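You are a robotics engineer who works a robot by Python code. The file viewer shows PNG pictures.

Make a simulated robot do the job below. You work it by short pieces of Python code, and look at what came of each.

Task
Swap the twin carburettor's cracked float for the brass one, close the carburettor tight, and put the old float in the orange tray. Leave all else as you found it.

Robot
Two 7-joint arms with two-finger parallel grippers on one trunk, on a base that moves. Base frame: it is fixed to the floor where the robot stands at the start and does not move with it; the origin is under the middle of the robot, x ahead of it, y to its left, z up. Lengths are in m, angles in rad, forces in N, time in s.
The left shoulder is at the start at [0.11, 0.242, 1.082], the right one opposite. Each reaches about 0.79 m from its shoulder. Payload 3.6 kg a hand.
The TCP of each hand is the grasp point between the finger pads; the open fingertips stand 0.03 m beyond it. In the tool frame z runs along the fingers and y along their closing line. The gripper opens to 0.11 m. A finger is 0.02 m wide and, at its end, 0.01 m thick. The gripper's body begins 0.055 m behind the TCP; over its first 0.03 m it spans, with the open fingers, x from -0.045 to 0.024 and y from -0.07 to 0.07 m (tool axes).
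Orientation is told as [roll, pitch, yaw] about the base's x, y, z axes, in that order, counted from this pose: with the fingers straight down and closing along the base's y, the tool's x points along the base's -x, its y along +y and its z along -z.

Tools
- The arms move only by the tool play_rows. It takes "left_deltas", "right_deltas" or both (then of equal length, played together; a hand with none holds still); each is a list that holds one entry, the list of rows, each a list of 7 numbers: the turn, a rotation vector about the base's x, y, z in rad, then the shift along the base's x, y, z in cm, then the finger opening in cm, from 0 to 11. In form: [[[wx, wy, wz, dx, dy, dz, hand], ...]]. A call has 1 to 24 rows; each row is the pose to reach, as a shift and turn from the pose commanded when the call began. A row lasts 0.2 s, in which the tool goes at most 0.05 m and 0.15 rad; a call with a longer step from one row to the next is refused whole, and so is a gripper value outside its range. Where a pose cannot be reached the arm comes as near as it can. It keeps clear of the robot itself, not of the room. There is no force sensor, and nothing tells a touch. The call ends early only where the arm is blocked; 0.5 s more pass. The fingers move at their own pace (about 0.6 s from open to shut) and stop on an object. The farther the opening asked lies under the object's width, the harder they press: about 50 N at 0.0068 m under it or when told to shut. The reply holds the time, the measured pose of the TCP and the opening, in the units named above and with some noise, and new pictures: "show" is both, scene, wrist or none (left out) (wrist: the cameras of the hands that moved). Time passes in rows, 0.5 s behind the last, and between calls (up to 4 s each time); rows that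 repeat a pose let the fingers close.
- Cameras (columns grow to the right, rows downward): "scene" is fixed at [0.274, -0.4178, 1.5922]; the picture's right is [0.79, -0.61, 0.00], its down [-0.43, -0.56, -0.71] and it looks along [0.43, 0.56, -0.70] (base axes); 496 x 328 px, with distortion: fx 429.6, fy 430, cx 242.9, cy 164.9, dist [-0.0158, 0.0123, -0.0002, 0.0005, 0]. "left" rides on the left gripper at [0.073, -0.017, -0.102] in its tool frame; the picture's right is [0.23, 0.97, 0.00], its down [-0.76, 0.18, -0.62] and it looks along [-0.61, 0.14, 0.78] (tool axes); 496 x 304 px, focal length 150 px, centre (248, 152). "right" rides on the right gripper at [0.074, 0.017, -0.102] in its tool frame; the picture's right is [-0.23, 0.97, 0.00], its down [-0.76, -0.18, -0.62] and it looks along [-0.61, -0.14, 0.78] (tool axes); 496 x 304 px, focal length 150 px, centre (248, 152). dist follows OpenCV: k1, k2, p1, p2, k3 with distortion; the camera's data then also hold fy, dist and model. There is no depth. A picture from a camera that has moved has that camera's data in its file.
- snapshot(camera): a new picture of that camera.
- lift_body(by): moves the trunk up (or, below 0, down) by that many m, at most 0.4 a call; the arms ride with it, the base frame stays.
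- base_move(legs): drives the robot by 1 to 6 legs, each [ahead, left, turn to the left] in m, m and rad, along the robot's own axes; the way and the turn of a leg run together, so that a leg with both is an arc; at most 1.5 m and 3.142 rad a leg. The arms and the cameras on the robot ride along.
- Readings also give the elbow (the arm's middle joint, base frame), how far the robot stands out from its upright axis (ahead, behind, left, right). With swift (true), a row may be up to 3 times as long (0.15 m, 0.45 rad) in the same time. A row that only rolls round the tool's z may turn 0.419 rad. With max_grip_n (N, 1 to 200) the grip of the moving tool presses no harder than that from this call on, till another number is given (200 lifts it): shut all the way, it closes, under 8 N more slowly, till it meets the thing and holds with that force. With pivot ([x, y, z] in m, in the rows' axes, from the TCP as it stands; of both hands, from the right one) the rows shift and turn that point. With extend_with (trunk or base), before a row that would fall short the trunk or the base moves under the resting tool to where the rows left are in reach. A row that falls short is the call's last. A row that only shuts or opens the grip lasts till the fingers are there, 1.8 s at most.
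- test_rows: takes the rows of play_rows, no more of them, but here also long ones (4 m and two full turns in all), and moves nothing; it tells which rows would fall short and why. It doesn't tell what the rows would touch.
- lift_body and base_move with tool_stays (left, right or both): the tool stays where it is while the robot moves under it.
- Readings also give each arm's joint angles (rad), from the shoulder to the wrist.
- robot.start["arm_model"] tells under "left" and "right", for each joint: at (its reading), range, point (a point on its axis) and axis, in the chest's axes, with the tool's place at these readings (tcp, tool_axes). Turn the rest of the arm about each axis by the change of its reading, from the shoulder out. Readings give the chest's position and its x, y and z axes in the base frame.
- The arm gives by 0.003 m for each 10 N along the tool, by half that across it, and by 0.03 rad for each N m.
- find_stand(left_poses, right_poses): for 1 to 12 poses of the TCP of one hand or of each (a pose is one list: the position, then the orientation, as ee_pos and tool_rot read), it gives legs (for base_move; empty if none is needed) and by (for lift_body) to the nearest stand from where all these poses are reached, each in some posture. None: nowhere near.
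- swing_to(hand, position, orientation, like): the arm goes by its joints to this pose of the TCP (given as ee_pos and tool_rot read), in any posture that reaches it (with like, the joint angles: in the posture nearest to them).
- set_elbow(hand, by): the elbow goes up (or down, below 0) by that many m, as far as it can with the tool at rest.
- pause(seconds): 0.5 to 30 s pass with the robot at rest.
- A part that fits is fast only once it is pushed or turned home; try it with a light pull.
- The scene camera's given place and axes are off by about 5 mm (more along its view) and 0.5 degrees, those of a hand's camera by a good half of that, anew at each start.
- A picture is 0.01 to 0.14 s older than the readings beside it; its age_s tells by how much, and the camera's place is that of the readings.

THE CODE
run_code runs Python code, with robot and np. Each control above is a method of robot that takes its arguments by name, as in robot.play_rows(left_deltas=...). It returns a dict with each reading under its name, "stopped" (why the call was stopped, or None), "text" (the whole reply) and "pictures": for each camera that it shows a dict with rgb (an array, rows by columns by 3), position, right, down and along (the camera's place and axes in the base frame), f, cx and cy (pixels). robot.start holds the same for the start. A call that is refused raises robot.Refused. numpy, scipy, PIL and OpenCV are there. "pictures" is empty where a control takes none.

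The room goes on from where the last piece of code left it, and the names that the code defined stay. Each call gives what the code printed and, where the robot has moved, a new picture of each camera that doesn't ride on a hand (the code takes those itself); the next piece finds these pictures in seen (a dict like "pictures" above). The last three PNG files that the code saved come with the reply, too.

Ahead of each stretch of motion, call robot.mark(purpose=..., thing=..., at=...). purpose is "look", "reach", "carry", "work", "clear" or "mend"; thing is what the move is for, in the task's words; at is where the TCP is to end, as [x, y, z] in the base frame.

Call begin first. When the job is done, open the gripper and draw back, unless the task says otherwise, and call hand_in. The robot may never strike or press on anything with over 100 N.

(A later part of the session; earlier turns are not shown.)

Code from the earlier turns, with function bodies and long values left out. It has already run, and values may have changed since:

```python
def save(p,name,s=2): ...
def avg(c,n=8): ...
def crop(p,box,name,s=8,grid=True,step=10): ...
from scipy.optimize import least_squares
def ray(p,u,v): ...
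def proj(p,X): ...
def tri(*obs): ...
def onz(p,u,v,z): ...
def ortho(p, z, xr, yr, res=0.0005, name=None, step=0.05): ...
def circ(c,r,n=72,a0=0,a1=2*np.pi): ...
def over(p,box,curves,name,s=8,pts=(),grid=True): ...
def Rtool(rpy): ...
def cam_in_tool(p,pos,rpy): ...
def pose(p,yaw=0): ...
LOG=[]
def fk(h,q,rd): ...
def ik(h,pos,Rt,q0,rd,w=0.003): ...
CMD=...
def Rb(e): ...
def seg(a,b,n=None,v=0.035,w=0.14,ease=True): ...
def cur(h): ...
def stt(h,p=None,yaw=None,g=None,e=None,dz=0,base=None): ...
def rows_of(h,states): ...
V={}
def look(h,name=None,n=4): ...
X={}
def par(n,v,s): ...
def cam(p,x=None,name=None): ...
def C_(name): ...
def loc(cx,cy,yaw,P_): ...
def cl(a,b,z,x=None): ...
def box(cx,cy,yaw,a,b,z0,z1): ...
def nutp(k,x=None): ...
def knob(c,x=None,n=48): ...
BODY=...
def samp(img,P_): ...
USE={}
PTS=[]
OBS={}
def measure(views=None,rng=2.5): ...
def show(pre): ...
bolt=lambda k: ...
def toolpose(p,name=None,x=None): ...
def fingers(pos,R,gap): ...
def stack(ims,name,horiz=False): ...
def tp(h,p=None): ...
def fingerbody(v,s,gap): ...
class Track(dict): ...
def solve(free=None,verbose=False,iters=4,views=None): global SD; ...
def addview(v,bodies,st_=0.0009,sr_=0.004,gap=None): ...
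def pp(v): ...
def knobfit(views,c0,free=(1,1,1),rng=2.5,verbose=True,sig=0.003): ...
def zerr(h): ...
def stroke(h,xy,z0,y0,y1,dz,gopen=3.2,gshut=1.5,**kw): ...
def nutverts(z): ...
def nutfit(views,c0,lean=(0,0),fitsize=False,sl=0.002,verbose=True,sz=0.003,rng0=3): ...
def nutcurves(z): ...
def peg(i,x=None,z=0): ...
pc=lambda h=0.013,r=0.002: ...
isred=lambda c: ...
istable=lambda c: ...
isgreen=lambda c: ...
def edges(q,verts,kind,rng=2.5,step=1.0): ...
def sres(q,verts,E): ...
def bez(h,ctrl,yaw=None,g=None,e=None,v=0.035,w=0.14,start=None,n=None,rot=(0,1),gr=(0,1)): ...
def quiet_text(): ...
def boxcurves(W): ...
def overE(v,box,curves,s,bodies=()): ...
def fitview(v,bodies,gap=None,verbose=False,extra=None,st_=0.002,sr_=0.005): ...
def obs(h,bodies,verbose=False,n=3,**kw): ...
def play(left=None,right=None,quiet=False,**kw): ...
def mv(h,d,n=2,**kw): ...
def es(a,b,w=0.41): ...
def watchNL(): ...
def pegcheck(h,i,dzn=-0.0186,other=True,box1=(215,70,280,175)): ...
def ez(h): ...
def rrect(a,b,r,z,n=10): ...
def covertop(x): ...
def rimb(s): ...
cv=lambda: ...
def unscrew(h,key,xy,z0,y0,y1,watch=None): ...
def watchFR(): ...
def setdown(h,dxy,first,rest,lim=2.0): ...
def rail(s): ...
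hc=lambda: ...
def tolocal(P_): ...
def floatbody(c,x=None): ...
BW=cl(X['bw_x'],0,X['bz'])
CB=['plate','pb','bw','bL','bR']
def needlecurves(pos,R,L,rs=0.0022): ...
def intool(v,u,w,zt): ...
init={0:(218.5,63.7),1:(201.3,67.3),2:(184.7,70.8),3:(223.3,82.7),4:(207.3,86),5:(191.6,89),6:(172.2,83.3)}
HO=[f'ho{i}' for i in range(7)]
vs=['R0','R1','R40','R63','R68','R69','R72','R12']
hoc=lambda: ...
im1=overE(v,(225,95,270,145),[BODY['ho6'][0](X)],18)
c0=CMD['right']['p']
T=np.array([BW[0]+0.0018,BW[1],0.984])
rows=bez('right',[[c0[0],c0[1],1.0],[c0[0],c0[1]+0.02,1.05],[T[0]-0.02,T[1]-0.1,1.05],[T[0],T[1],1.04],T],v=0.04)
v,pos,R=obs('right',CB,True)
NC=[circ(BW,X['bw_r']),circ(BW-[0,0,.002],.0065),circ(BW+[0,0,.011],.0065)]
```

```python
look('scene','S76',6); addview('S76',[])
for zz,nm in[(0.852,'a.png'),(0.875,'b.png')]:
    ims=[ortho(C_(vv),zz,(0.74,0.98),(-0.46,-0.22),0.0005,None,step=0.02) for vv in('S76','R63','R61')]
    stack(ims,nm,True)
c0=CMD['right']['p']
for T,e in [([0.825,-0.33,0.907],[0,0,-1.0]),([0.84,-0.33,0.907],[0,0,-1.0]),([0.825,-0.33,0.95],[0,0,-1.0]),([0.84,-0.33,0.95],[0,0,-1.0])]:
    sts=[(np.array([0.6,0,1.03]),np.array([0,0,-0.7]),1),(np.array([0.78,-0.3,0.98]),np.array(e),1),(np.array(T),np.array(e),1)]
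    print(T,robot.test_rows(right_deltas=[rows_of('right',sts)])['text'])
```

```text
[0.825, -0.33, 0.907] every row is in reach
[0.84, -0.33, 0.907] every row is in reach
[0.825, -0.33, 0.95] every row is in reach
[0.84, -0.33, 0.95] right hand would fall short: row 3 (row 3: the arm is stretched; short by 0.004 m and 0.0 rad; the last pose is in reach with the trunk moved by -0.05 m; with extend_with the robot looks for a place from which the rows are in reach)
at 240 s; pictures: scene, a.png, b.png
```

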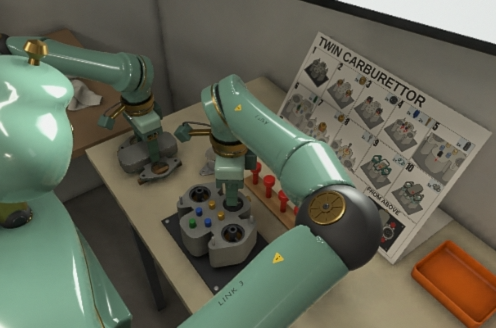

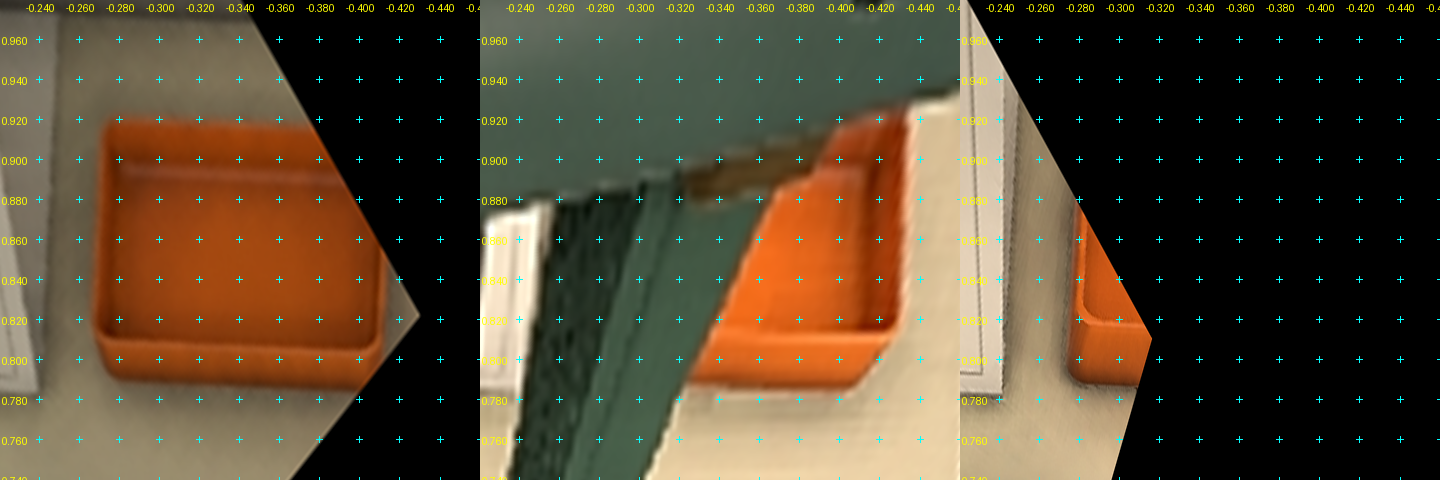

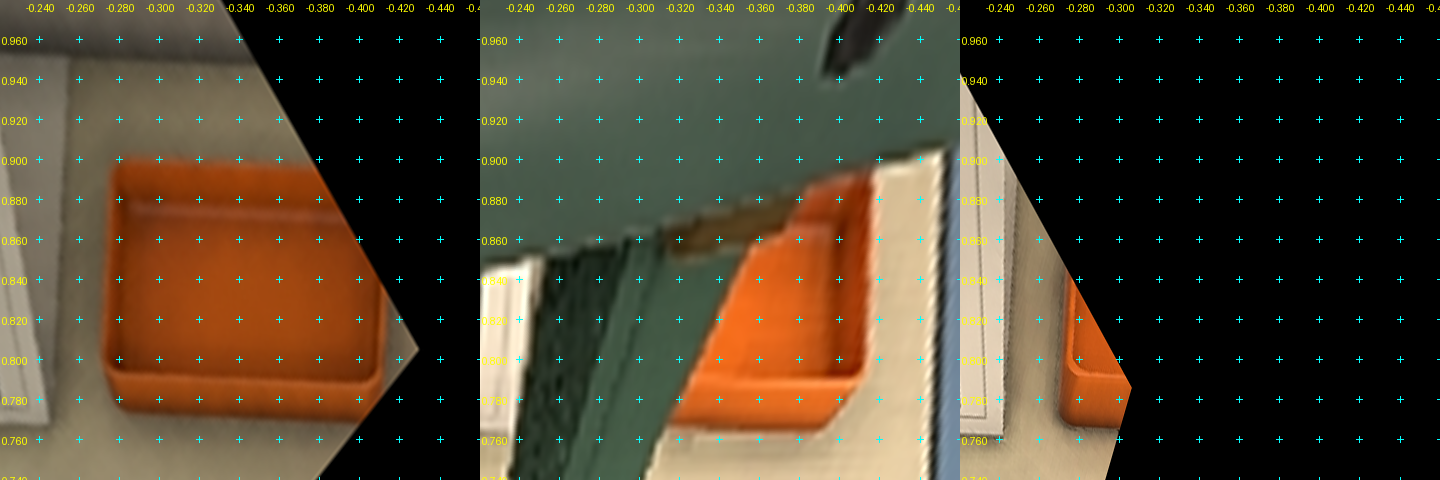

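```python
a=stt('right',CMD['right']['p']+[0.0005,-0.0015,-0.0168],g=2.2); b=stt('right',g=0.3,base=a)
play(right=seg(cur('right'),a,n=3),quiet=True); play(right=[b])
v,pos,R=obs('right',CB,True); OFg=dict(v=v,cmd=cur('right'),pos=pos,R=R); e0=ez('right')
im1=overE(v,(215,95,280,160),NC,13)
robot.mark(purpose='carry',thing='cracked float to the orange tray',at=[0.826,-0.355,0.908])
mv('right',[0,0,0.006]); e1=ez('right'); print(e0,e1)
if e1>e0-3: mv('right',[0,0,0.05],n=5)
v,pos,R=obs('right',CB,True); look('scene','S77',6)
stack([im1,overE(v,(215,80,280,160),NC[:1],11)],'a.png',True); crop(V['S77'],(200,150,270,225),'b.png',12);
```

```text
t243.2 right cmd [0.5962 0.0191 0.9672] yaw -0.700 err mm [-2.   0.7 -1. ] rot [0.002 0.004 0.003] gap 0.0127 q7 -1.504
R76 plate 124 -0.04/0.09 | R76 pb 174 -0.24/0.24 | R76 bw 60 0.05/0.13 | R76 bL 183 0.31/0.31 | R76 bR 115 0.07/0.14 | 
R76 true tcp [0.5945 0.0204 0.9666] vs cmd mm [-1.7  1.3 -0.6] vs given mm [ 0.2  3.7 -0.4] rot [-0.0001  0.0017  0.0035]
t244.0 right cmd [0.5962 0.0191 0.9732] yaw -0.700 err mm [-2.1  0.3  0.8] rot [0.002 0.005 0.003] gap 0.0127 q7 -1.517
-0.6150233466171717 1.13965320065329
t245.4 right cmd [0.5962 0.0191 1.0232] yaw -0.700 err mm [-1.4 -1.5 -0.1] rot [0.002 0.004 0.003] gap 0.0127 q7 -1.607
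R77 plate 129 -0.05/0.08 | R77 pb 136 -0.21/0.21 | R77 bw 59 0.01/0.12 | R77 bL 152 0.29/0.29 | R77 bR 96 0.03/0.11 | 
R77 true tcp [0.5951 0.0193 1.0227] vs cmd mm [-1.2  0.2 -0.5] vs given mm [ 0.3  0.9 -1. ] rot [0.0006 0.0008 0.0036]
at 245 s; pictures: scene, a.png, b.png
```

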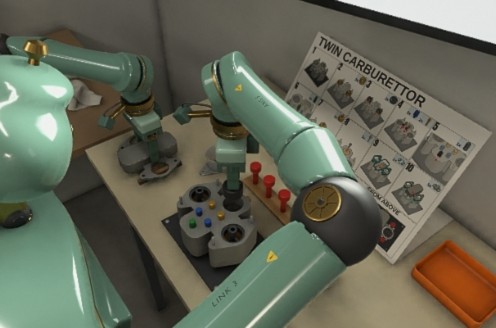

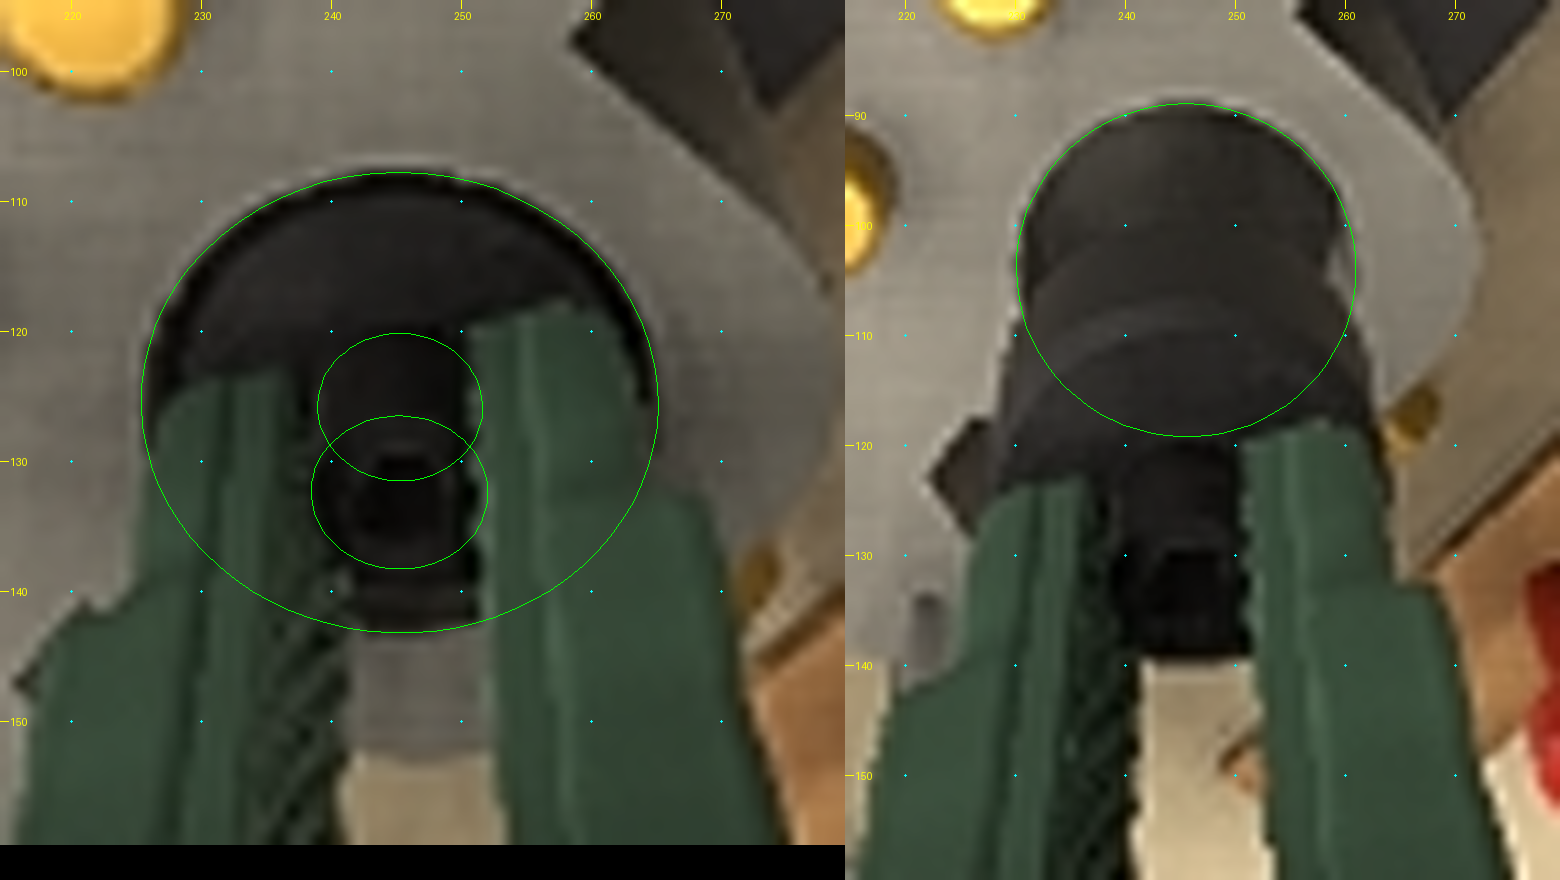

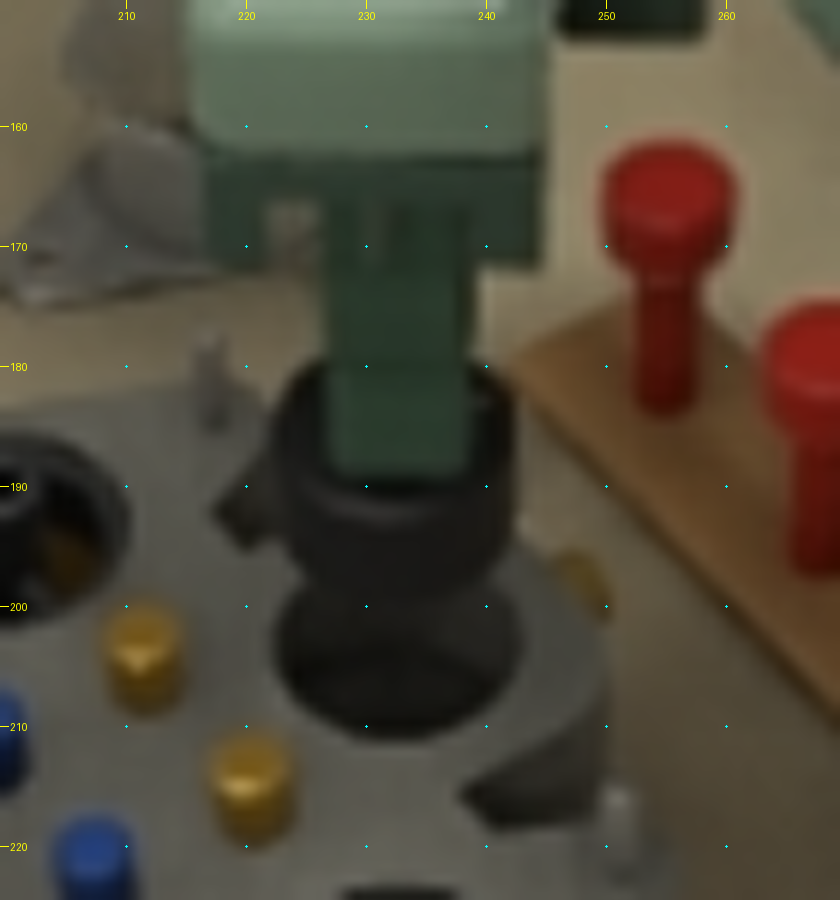

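```python
T=np.array([0.827,-0.35,0.916])
rows=bez('right',[[0.66,-0.15,1.04],[0.79,-0.34,1.0],[T[0],T[1],0.985],T],yaw=-0.85,v=0.035)
print(np.array([r[0] for r in rows]).round(3))
t=robot.test_rows(right_deltas=[rows_of('right',rows)])['text']; print(t)
if t.startswith('every'):
    play(right=rows); print(ez('right'),LOG[-1]['right_joint angles'])
    look('right','R78'); look('scene','S78',4); save(V['R78'],'a.png',3); crop(V['S78'],(380,190,496,328),'b.png',7)
```

```text
[[ 0.603  0.002  1.025]
 [ 0.61  -0.015  1.026]
 [ 0.618 -0.034  1.027]
 [ 0.628 -0.054  1.027]
 [ 0.638 -0.077  1.027]
 [ 0.651 -0.101  1.026]
 [ 0.665 -0.127  1.025]
 [ 0.68  -0.155  1.022]
 [ 0.697 -0.183  1.019]
 [ 0.714 -0.211  1.016]
 [ 0.732 -0.238  1.011]
 [ 0.75  -0.264  1.005]
 [ 0.767 -0.287  0.998]
 [ 0.784 -0.307  0.99 ]
 [ 0.799 -0.325  0.98 ]
 [ 0.812 -0.338  0.968]
 [ 0.821 -0.346  0.952]
 [ 0.826 -0.349  0.934]
 [ 0.827 -0.35   0.916]]
every row is in reach
t249.7 right cmd [ 0.827 -0.35   0.916] yaw -0.850 err mm [-0.2  0.3 -1.6] rot [-0.001  0.006  0.001] gap 0.0127 q7 -2.798
-0.7261690062087545 [1.991, 0.408, -2.072, 0.527, -1.686, 1.808, -2.798]
at 250 s; pictures: scene, a.png, b.png
```

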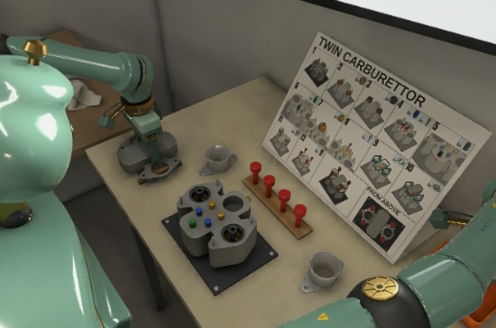

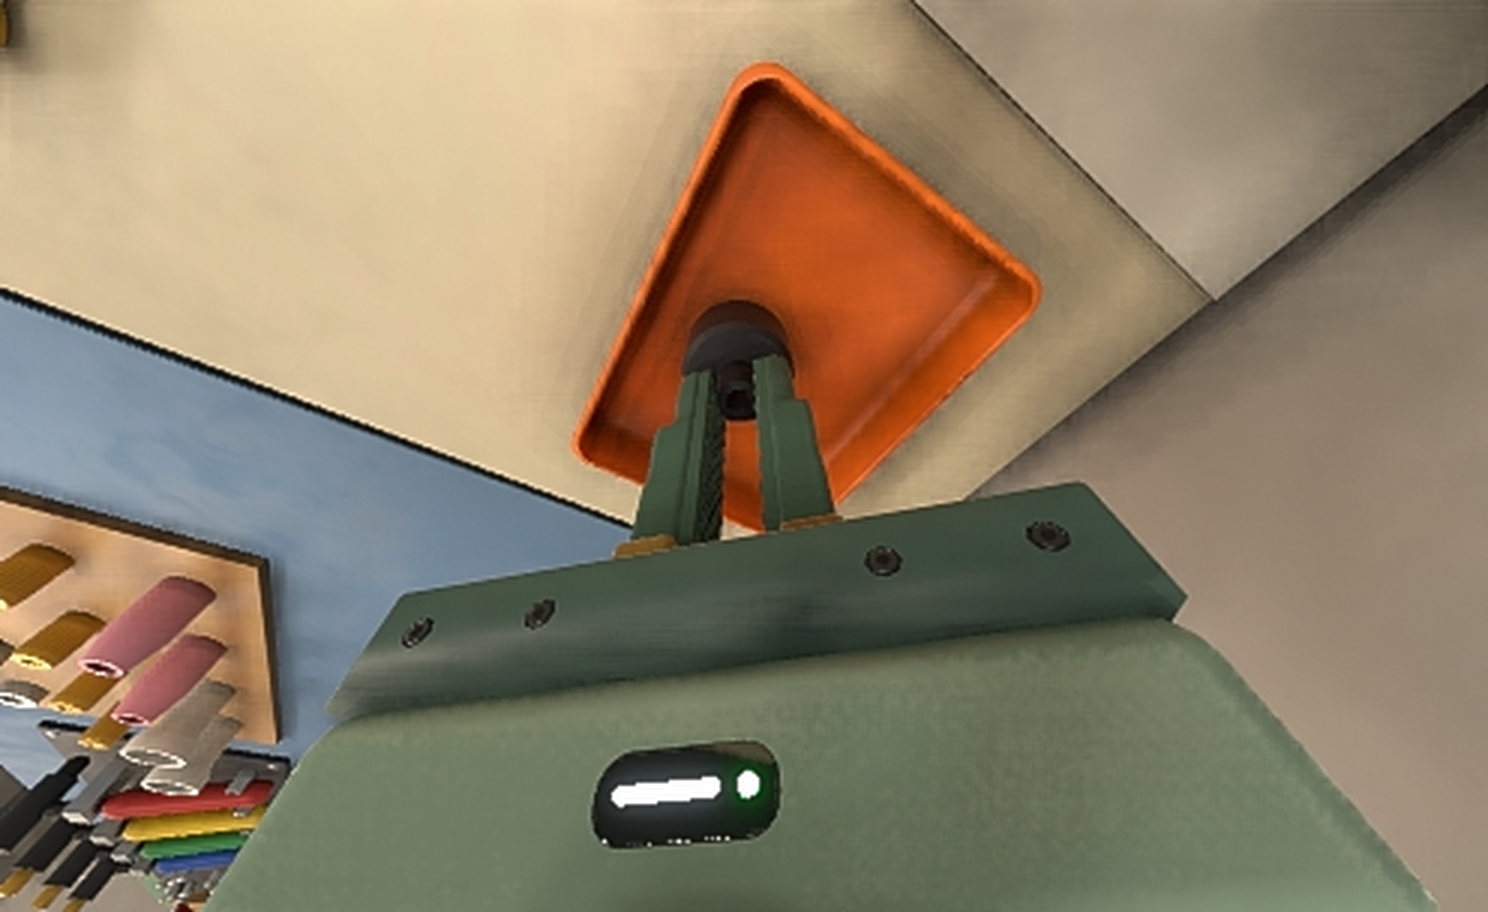

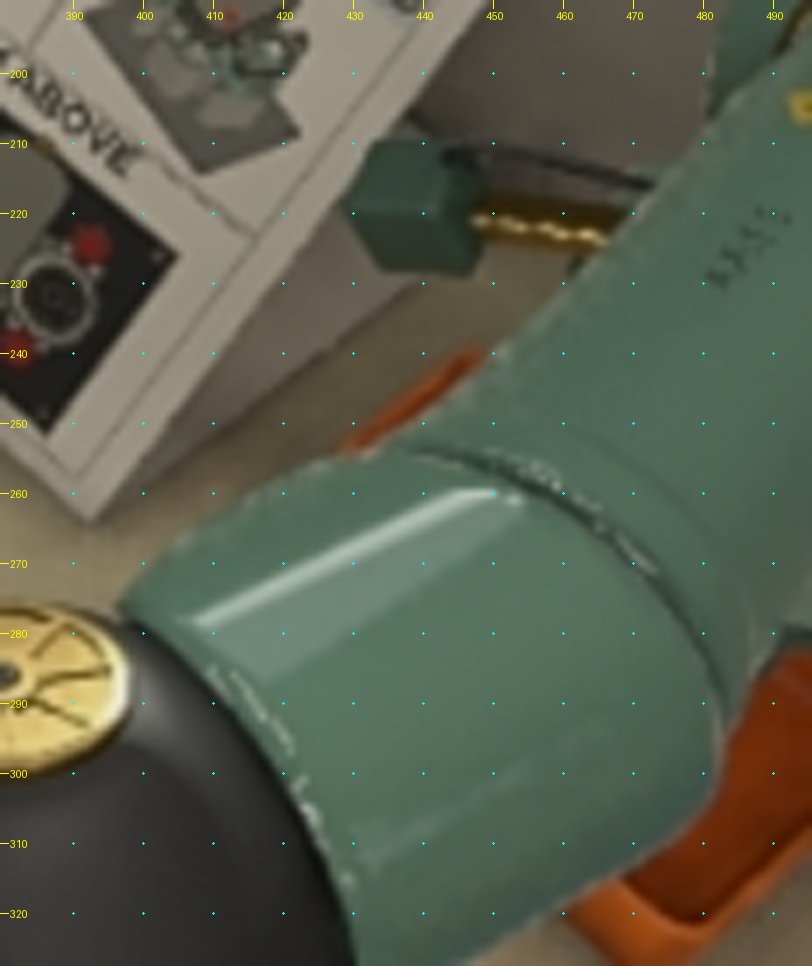

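```python
e0=ez('right'); mv('right',[0,0,-0.0075]); e1=ez('right'); print(e0,e1)
if e1-e0<0.7: mv('right',[0,0,-0.002],n=1); print(ez('right'))
robot.mark(purpose='clear',thing='cracked float in the orange tray',at=[0.82,-0.35,0.95])
play(right=[stt('right',g=2.8)])
BF=np.array([0.5948,-0.3553,0.8845])
robot.mark(purpose='reach',thing='brass float',at=[BF[0],BF[1],0.906])
c0=CMD['right']['p']; T=BF+[0.0013,0,0.04]
rows=bez('right',[[c0[0],c0[1],0.975],[c0[0]-0.04,c0[1],0.98],[T[0],T[1],0.98],T],yaw=-0.7,v=0.035)
print(np.array([r[0] for r in rows]).round(3)[:5])
play(right=rows)
v,pos,R=obs('right',HO[:6]+['hb','bf'],True); print('stem - tcp',((BF-pos)*1000).round(1))
c=np.array([X['bf_x'],X['bf_y'],X['zt']]); FC=[circ(c,.0185),circ(c+[0,0,.022],.0185),circ(BF-[0,0,.012],.0065),circ(BF,.0065),circ(BF,.0035)]
overE(v,(215,90,280,150),FC+fingers(pos,R,0.028),15,['bf']).save('a.png'); save(V[v],'b.png',2)
```

```text
t250.2 right cmd [ 0.827  -0.35    0.9085] yaw -0.850 err mm [-2.4 -2.   4.4] rot [-0.     0.004  0.001] gap 0.0127 q7 -2.793
-0.7261690062087545 4.522730615049486
t250.9 right cmd [ 0.827  -0.35    0.9085] yaw -0.850 err mm [-2.   0.  -0.1] rot [-0.     0.004  0.   ] gap 0.0274 q7 -2.78
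[[ 0.825 -0.35   0.927]
 [ 0.817 -0.35   0.946]
 [ 0.797 -0.35   0.96 ]
 [ 0.77  -0.351  0.968]
 [ 0.738 -0.352  0.971]]
t253.5 right cmd [ 0.5961 -0.3553  0.9245] yaw -0.700 err mm [-2.5 -2.1 -0.1] rot [ 0.006 -0.002  0.004] gap 0.0274 q7 -2.265
R78 ho5 42 0.27/0.27 | R78 hb 91 -0.03/0.22 | R78 bf 99 -0.04/0.21 | 
R78 true tcp [ 0.596  -0.3541  0.9274] vs cmd mm [-0.1  1.2  2.9] vs given mm [2.4 4.  1.6] rot [ 0.0079 -0.0049  0.0139]
stem - tcp [ -1.2  -1.2 -42.9]
at 253 s; pictures: scene, a.png, b.png
```

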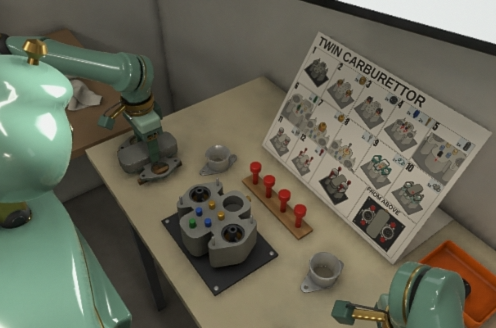

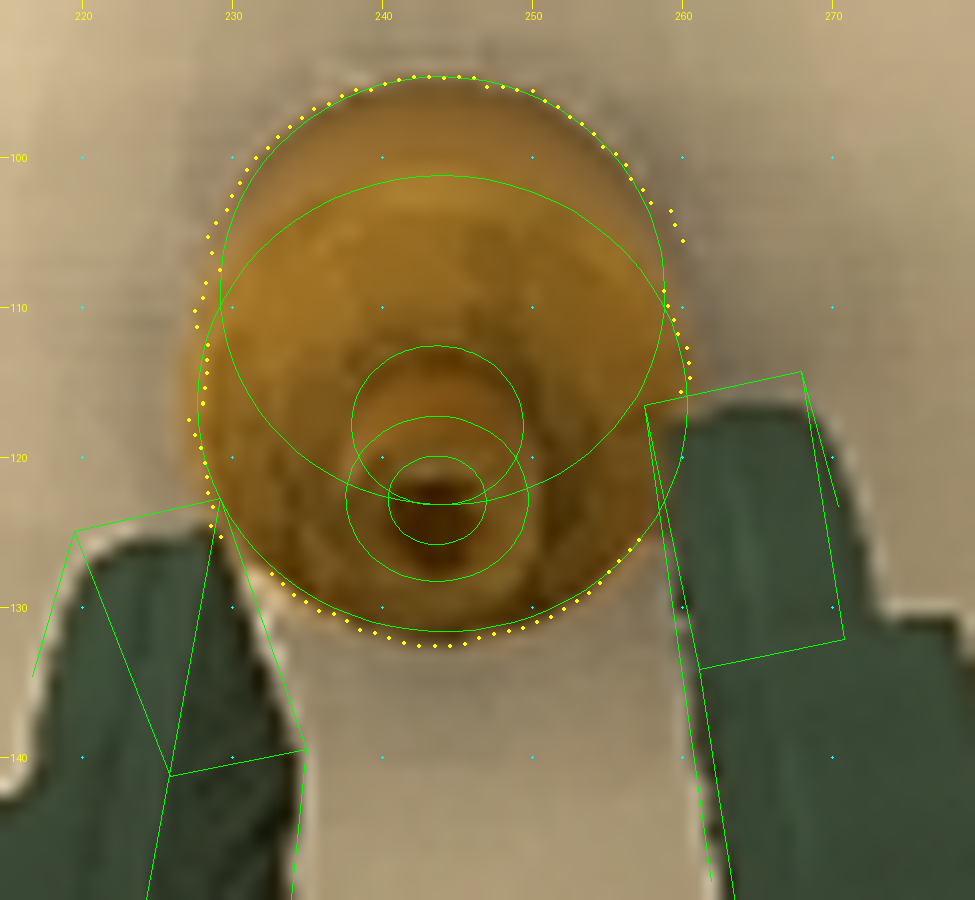

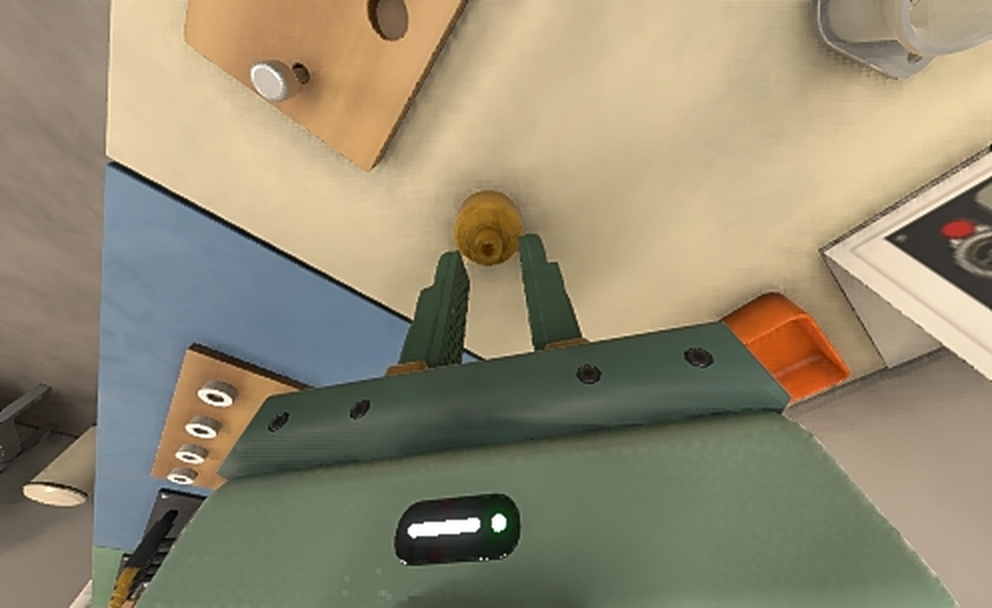

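```python
par('bs_z',0.887,0.004)
stemp=lambda x:np.array([x['bf_x'],x['bf_y'],x['bs_z']])
for vv,u,w in[('R63',157.2,97.1),('R40',394.1,85.4),('R1',186.3,127.3),(v,243.6,124.4)]: PTS.append((vv,stemp,u,w,0.3))
vs=['R63','R40','R1','R68','R72',v]
for v_ in vs:
    if 'bf' not in USE[v_]: USE[v_]=list(USE[v_])+['bf']
    USE[v_]=[b for b in USE[v_] if b!='hb']
    OBS.pop((v_,'hb'),None)
USE[v]=USE[v]+['ho6']
addview(v,USE[v],0.0012,0.003)
for rg in(3,2,1.5): measure(vs,rng=rg); solve(lambda n:n[:3] in('bf_','bs_') or n.split('.')[0]==v,views=vs,iters=3)
show(lambda n:n[:3] in('bf_','bs_')); pos,R=pp(v); BF=stemp(X); print('stem - tcp',((BF-pos)*1000).round(1))
c=np.array([X['bf_x'],X['bf_y'],X['zt']]); FC=[circ(c,X['bf_r']),circ(c+[0,0,X['bf_h']],X['bf_r']),circ(c+[0,0,X['bf_h']],.007),circ(BF,.007),circ(BF,.0035)]
stack([overE(v,(215,90,280,150),FC,15,['bf']),overE('R72',(280,135,320,175),FC,20,['bf'])],'a.png',True);
```

```text
bf_x 0.5937±0.0001, bf_y -0.3561±0.0001, bf_r 0.0195±0.0001, bf_h 0.0218±0.0004, bs_z 0.8865±0.0005
R78 true tcp [ 0.5952 -0.3552  0.926 ] vs cmd mm [-0.9  0.1  1.5] vs given mm [1.5 2.9 0.2] rot [ 0.0059 -0.003   0.0025]
stem - tcp [ -1.4  -0.9 -39.5]
at 253 s; pictures: a.png
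```

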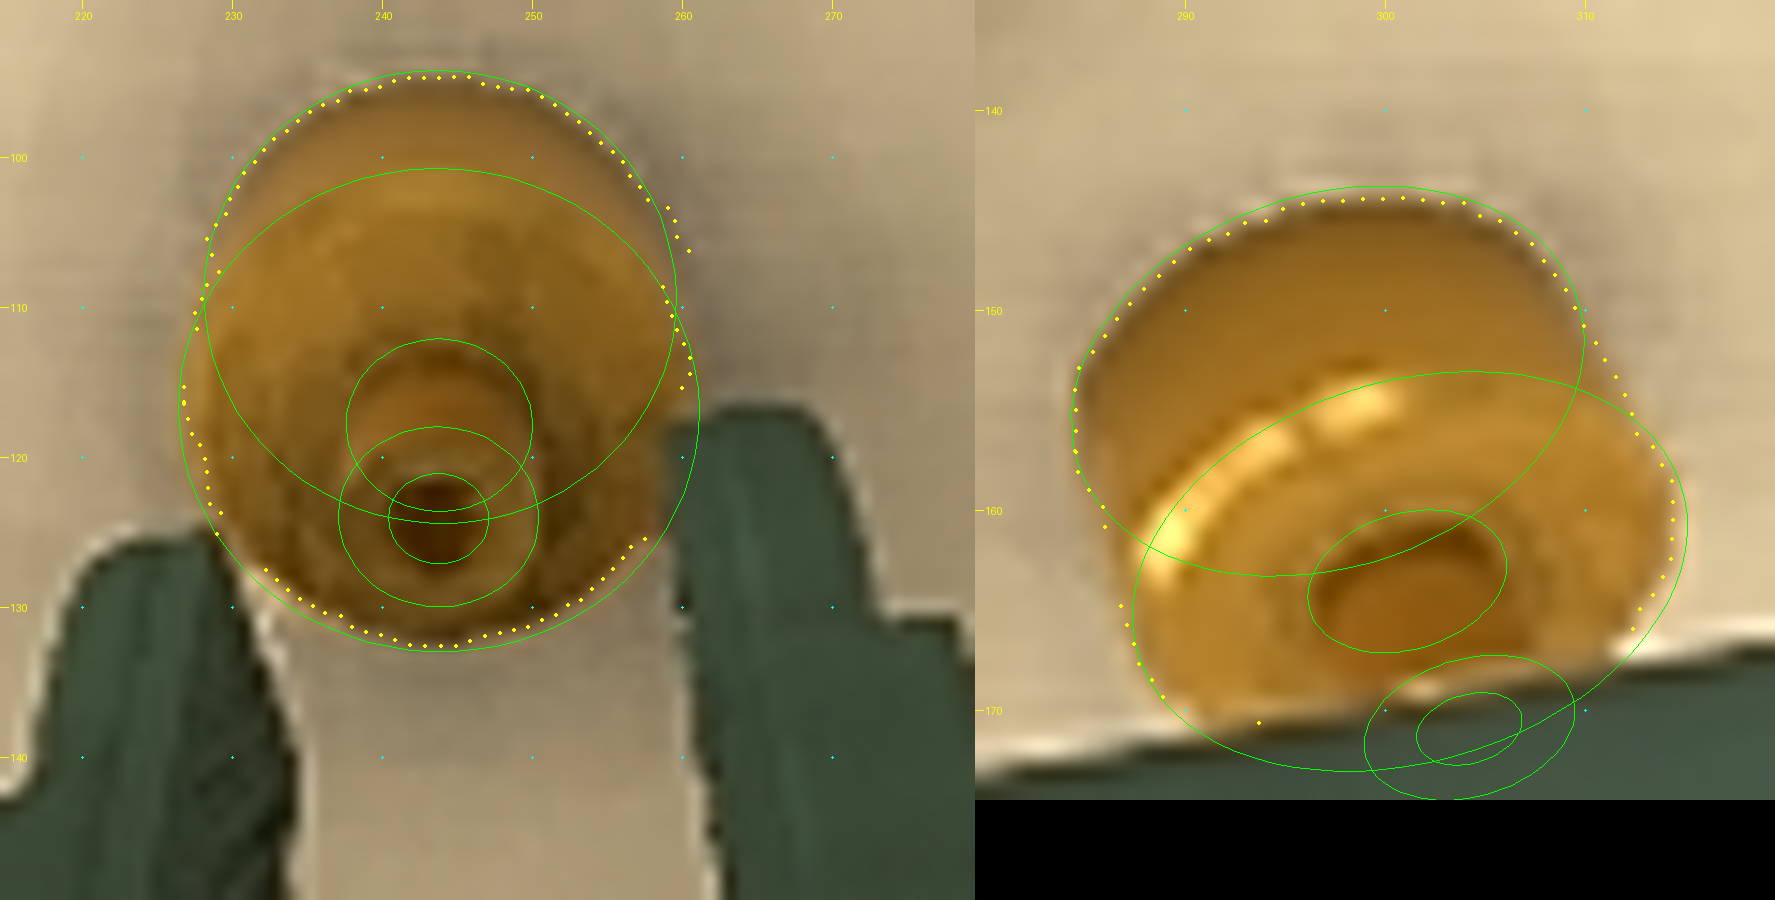

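```python
a=stt('right',CMD['right']['p']+[-0.0012,-0.0008,-0.0172],g=2.3); b=stt('right',g=0.3,base=a)
play(right=seg(cur('right'),a,n=3),quiet=True); play(right=[b])
look('right','R79'); V['R79']['cam']='right'; im1=crop(V['R79'],(215,90,280,150),None,14)
robot.mark(purpose='carry',thing='brass float into the bowl',at=[BW[0],BW[1],0.966])
c0=CMD['right']['p']; T=np.array([BW[0]+0.0018,BW[1]-0.001,0.999])
rows=bez('right',[[c0[0],c0[1],1.02],[c0[0],c0[1]+0.03,1.07],[T[0],T[1]-0.06,1.06],[T[0],T[1],1.06],T],v=0.035)
print(np.array([r[0] for r in rows]).round(3)[-8:])
play(right=rows)
v,pos,R=obs('right',['plate','pb','bL','bR'],True); look('scene','S80',6); print('bowl - tcp',((BW-pos)*1000).round(1))
def floatfit(views,c0,sz=0.001,verbose=True):
    # c0: stem top
    H=X['bs_z']-X['zt']; c=np.array(c0,float); c0=c.copy()
    for it in range(3):
        Es=[(C_(w),edges(C_(w),floatbody(c-[0,0,H]),'brass',3 if it==0 else 1.5)) for w in views]; Es=[e for e in Es if e[1] is not None]
        f=lambda y:np.concatenate([sres(q,floatbody(c0+y*[.003,.003,sz]-[0,0,H]),E)/0.3*min(1,np.sqrt(16/len(E))) for q,E in Es]+[y])
        c=c0+least_squares(f,(c-c0)/[.003,.003,sz],loss='soft_l1').x*[.003,.003,sz]
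    if verbose: print('float',views,'stem top',c.round(4),'bottom z %.4f'%(c[2]-H),'bowl - float mm',((BW-c)[:2]*1000).round(1),[len(e[1]) for e in Es])
    return c
def floatcurves(c): H=X['bs_z']-X['zt']; return [circ(c-[0,0,H-.0015],X['bf_r']),circ(c-[0,0,H-X['bf_h']+.0015],X['bf_r']),circ(c,.007),circ(c,.0035)]
c=floatfit([v],pos-[0,0,0.0215]); c2=floatfit([v,'S80'],pos-[0,0,0.0215],sz=0.002)
stack([im1,overE(v,(215,90,280,150),floatcurves(c)+[circ(BW,X['bw_r'])],14)],'a.png',True); over(C_('S80'),(210,170,255,220),floatcurves(c)+[circ(BW,X['bw_r'])],'b.png',18);
```

```text
t255.7 right cmd [ 0.5949 -0.3561  0.9073] yaw -0.700 err mm [-1.  -0.8  0.3] rot [0.002 0.004 0.002] gap 0.0131 q7 -2.238
[[ 0.595 -0.128  1.053]
 [ 0.595 -0.096  1.053]
 [ 0.596 -0.066  1.051]
 [ 0.596 -0.04   1.047]
 [ 0.596 -0.016  1.041]
 [ 0.596  0.003  1.032]
 [ 0.596  0.016  1.018]
 [ 0.596  0.02   0.999]]
t259.8 right cmd [0.5957 0.0196 0.999 ] yaw -0.700 err mm [-1.5  0.1 -0.5] rot [0.    0.005 0.002] gap 0.013 q7 -1.552
R79 plate 130 -0.06/0.10 | R79 pb 144 -0.22/0.22 | R79 bL 171 0.29/0.29 | R79 bR 100 0.07/0.15 | 
R79 true tcp [0.5929 0.0209 0.9978] vs cmd mm [-2.8  1.3 -1.2] vs given mm [-0.9  1.6 -1.7] rot [0.0014 0.0015 0.0063]
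bowl - tcp [  1.   -0.3 -63.8]
float ['R79'] stem top [0.5921 0.0217 0.9785] bottom z 0.9420 bowl - float mm [ 1.8 -1.1] [83]
float ['R79', 'S80'] stem top [0.592  0.0218 0.9787] bottom z 0.9423 bowl - float mm [ 1.9 -1.1] [84, 53]
at 260 s; pictures: scene, a.png, b.png
```

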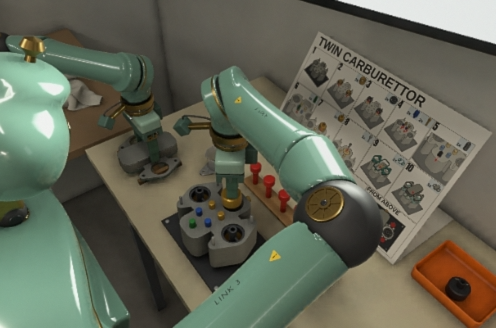

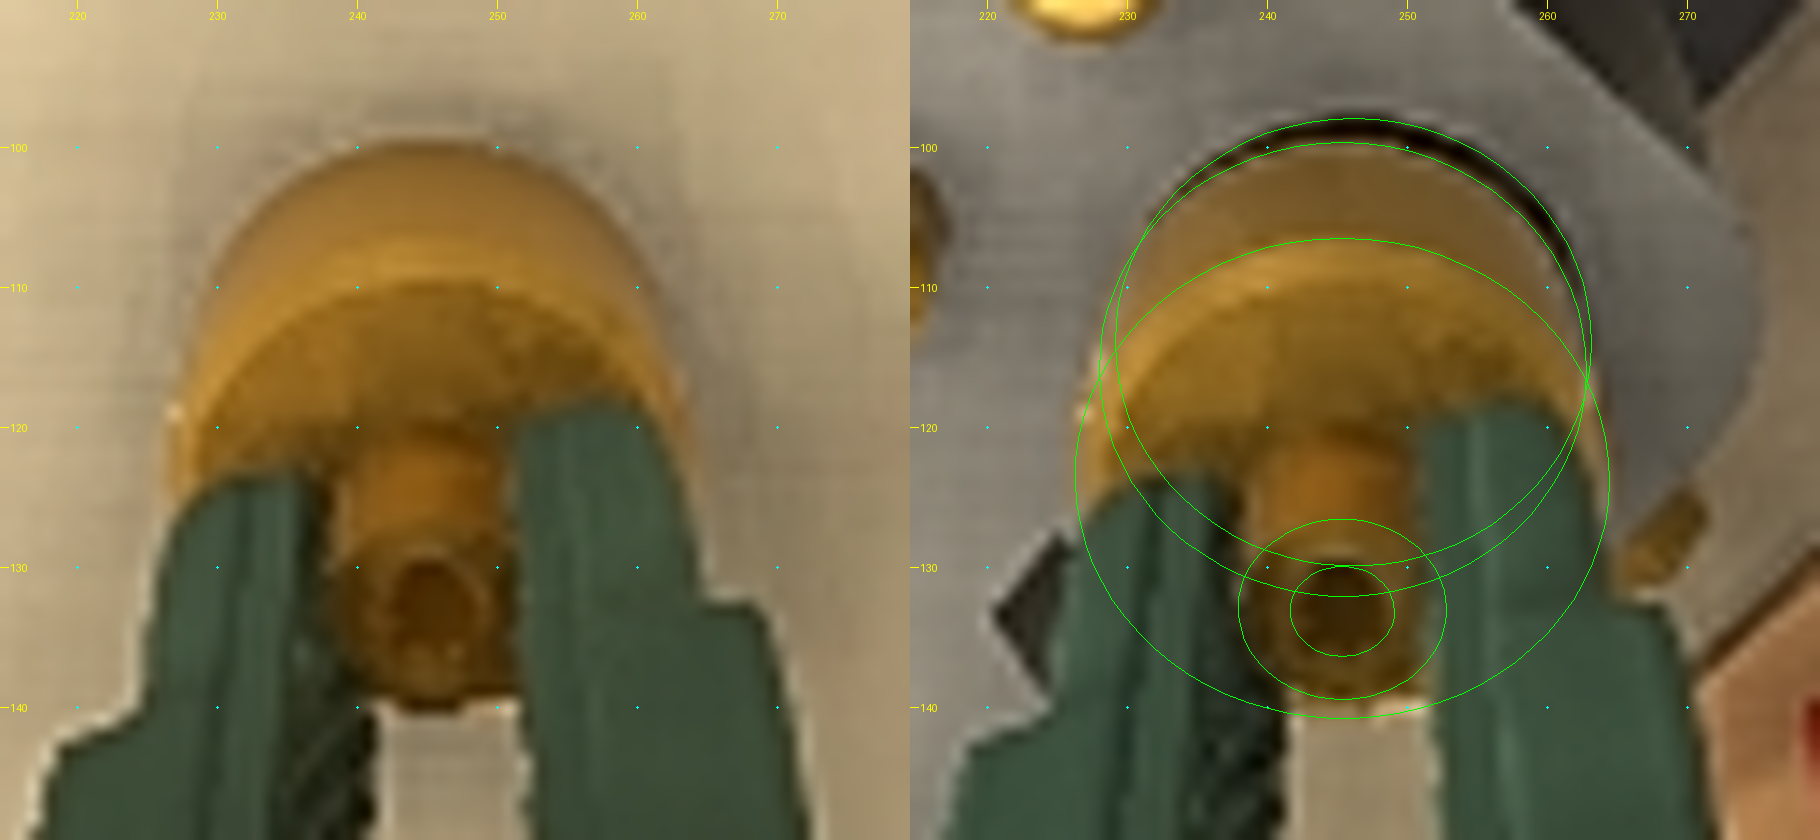

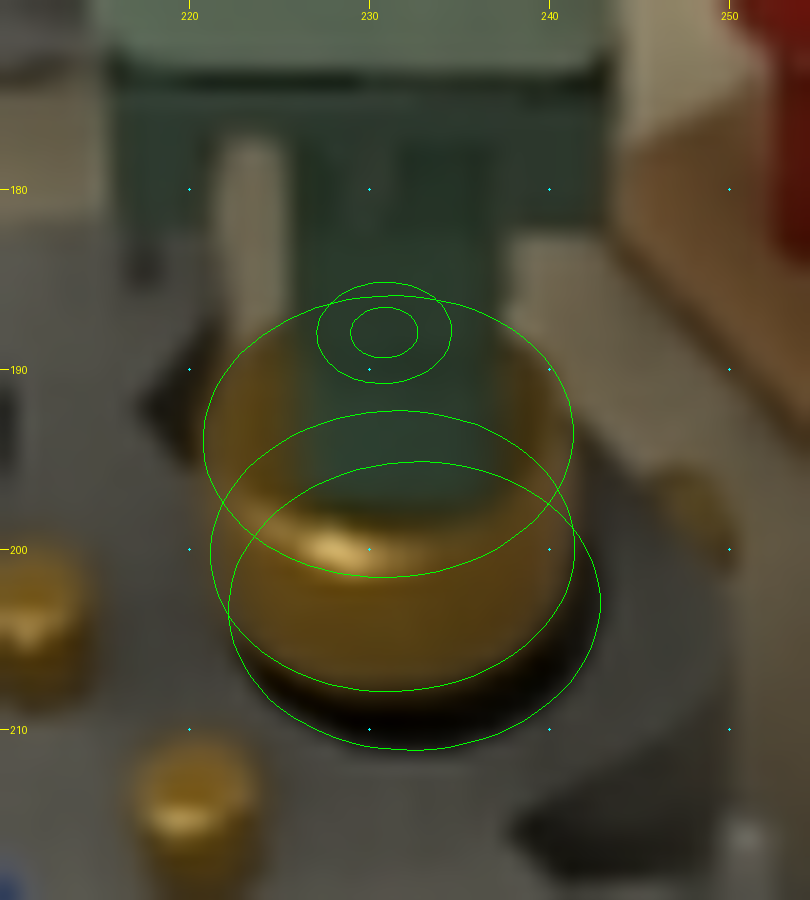

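```python
mv('right',[0.0016,-0.001,-0.005])
v,pos,R=obs('right',['plate','pb','bL','bR'],True); look('scene','S81',6)
c=floatfit([v,'S81'],pos-[0,0,0.019],sz=0.001)
stack([overE(v,(215,90,280,150),floatcurves(c)+[circ(BW,X['bw_r'])],14),over(C_('S81'),(210,170,255,220),floatcurves(c)+[circ(BW,X['bw_r'])],None,17)],'a.png',True);
```

```text
t260.7 right cmd [0.5973 0.0186 0.994 ] yaw -0.700 err mm [-1.7 -0.  -1. ] rot [0.    0.005 0.002] gap 0.013 q7 -1.552
R80 plate 127 -0.06/0.09 | R80 pb 152 -0.23/0.23 | R80 bL 180 0.30/0.30 | R80 bR 105 0.07/0.15 | 
R80 true tcp [0.5952 0.0197 0.9928] vs cmd mm [-2.1  1.1 -1.2] vs given mm [ 0.9  2.1 -2.7] rot [0.0005 0.0018 0.0059]
float ['R80', 'S81'] stem top [0.5942 0.0206 0.9738] bottom z 0.9374 bowl - float mm [-0.3  0. ] [83, 54]
at 261 s; pictures: scene, a.png
```

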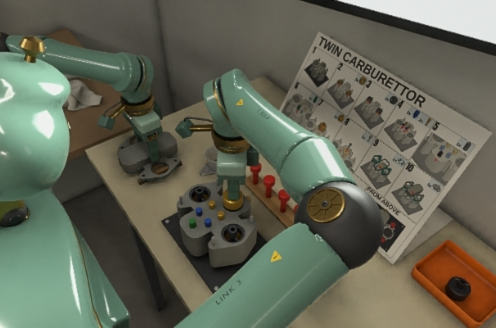

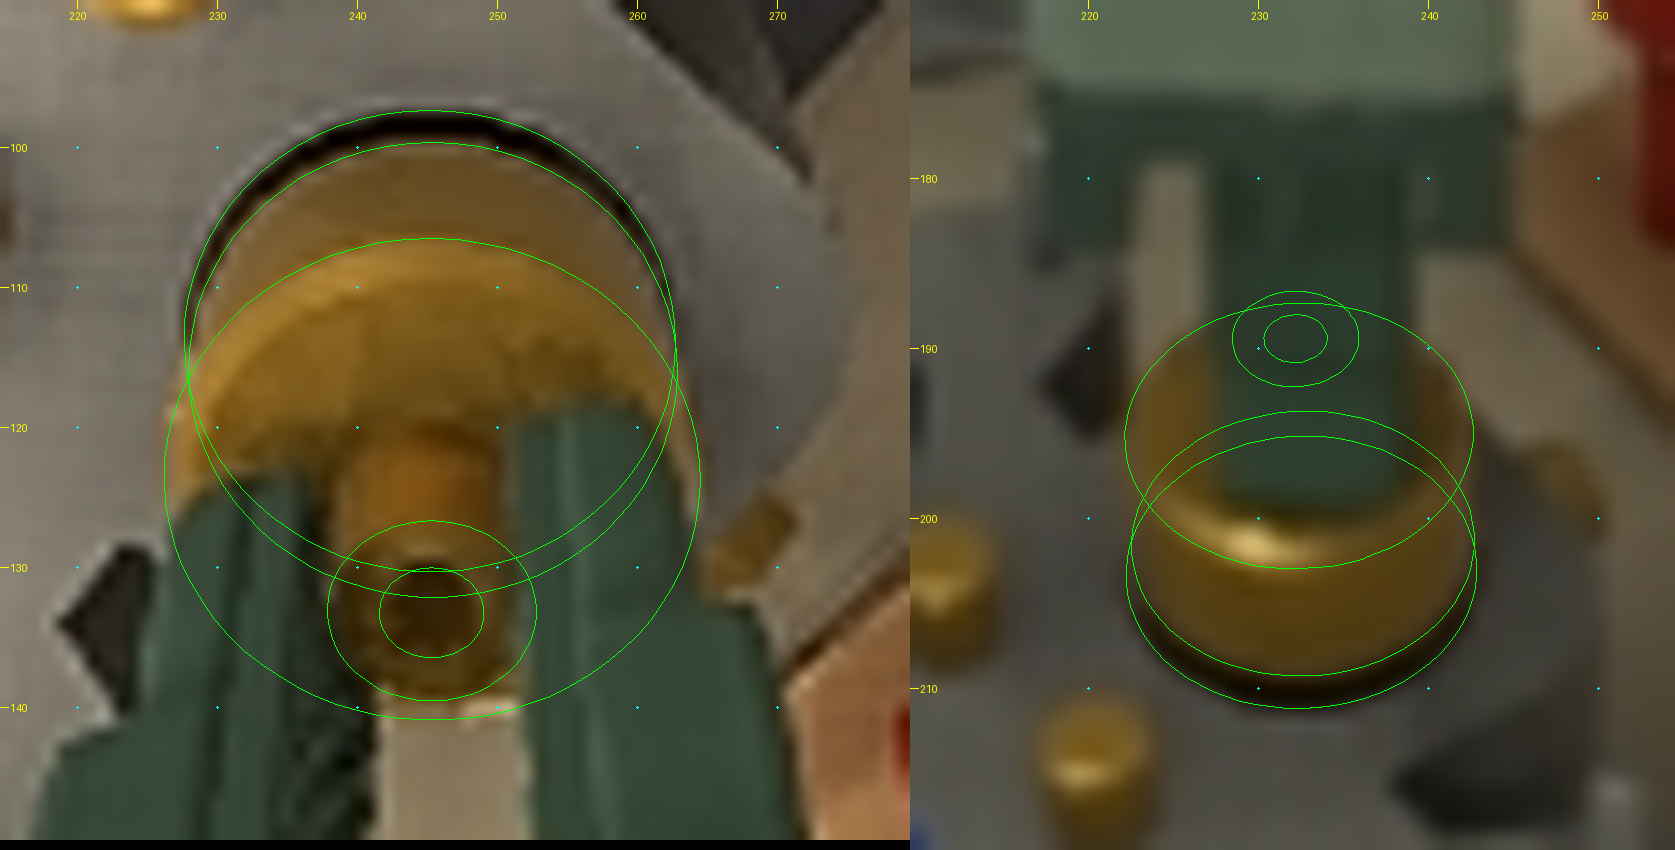

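```python
ok=setdown('right',(-0.0002,0.0),0.009,0,lim=2.8)
if ok: mv('right',[0,0,-0.0185],n=4); print(ez('right'))
v,pos,R=obs('right',['plate','pb','bL','bR'],True); look('scene','S82',6)
stack([overE(v,(215,90,280,150),NC,14),over(C_('S82'),(210,170,255,220),NC,None,17)],'a.png',True);
```

```text
t261.7 right cmd [0.5971 0.0186 0.985 ] yaw -0.700 err mm [-2.5 -0.4 -0.1] rot [0.    0.005 0.002] gap 0.013 q7 -1.534
ez 0.2 0.8
t262.8 right cmd [0.5971 0.0186 0.9665] yaw -0.700 err mm [-1.3 -0.3  0.2] rot [0.    0.005 0.002] gap 0.013 q7 -1.511
0.7271502092250359
R81 plate 128 -0.08/0.13 | R81 pb 179 -0.23/0.23 | R81 bL 177 0.25/0.25 | R81 bR 117 0.05/0.17 | 
R81 true tcp [0.596  0.0203 0.9667] vs cmd mm [-1.1  1.7  0.2] vs given mm [ 0.3  1.3 -1.1] rot [-0.0013  0.0015  0.0066]
at 263 s; pictures: scene, a.png
```

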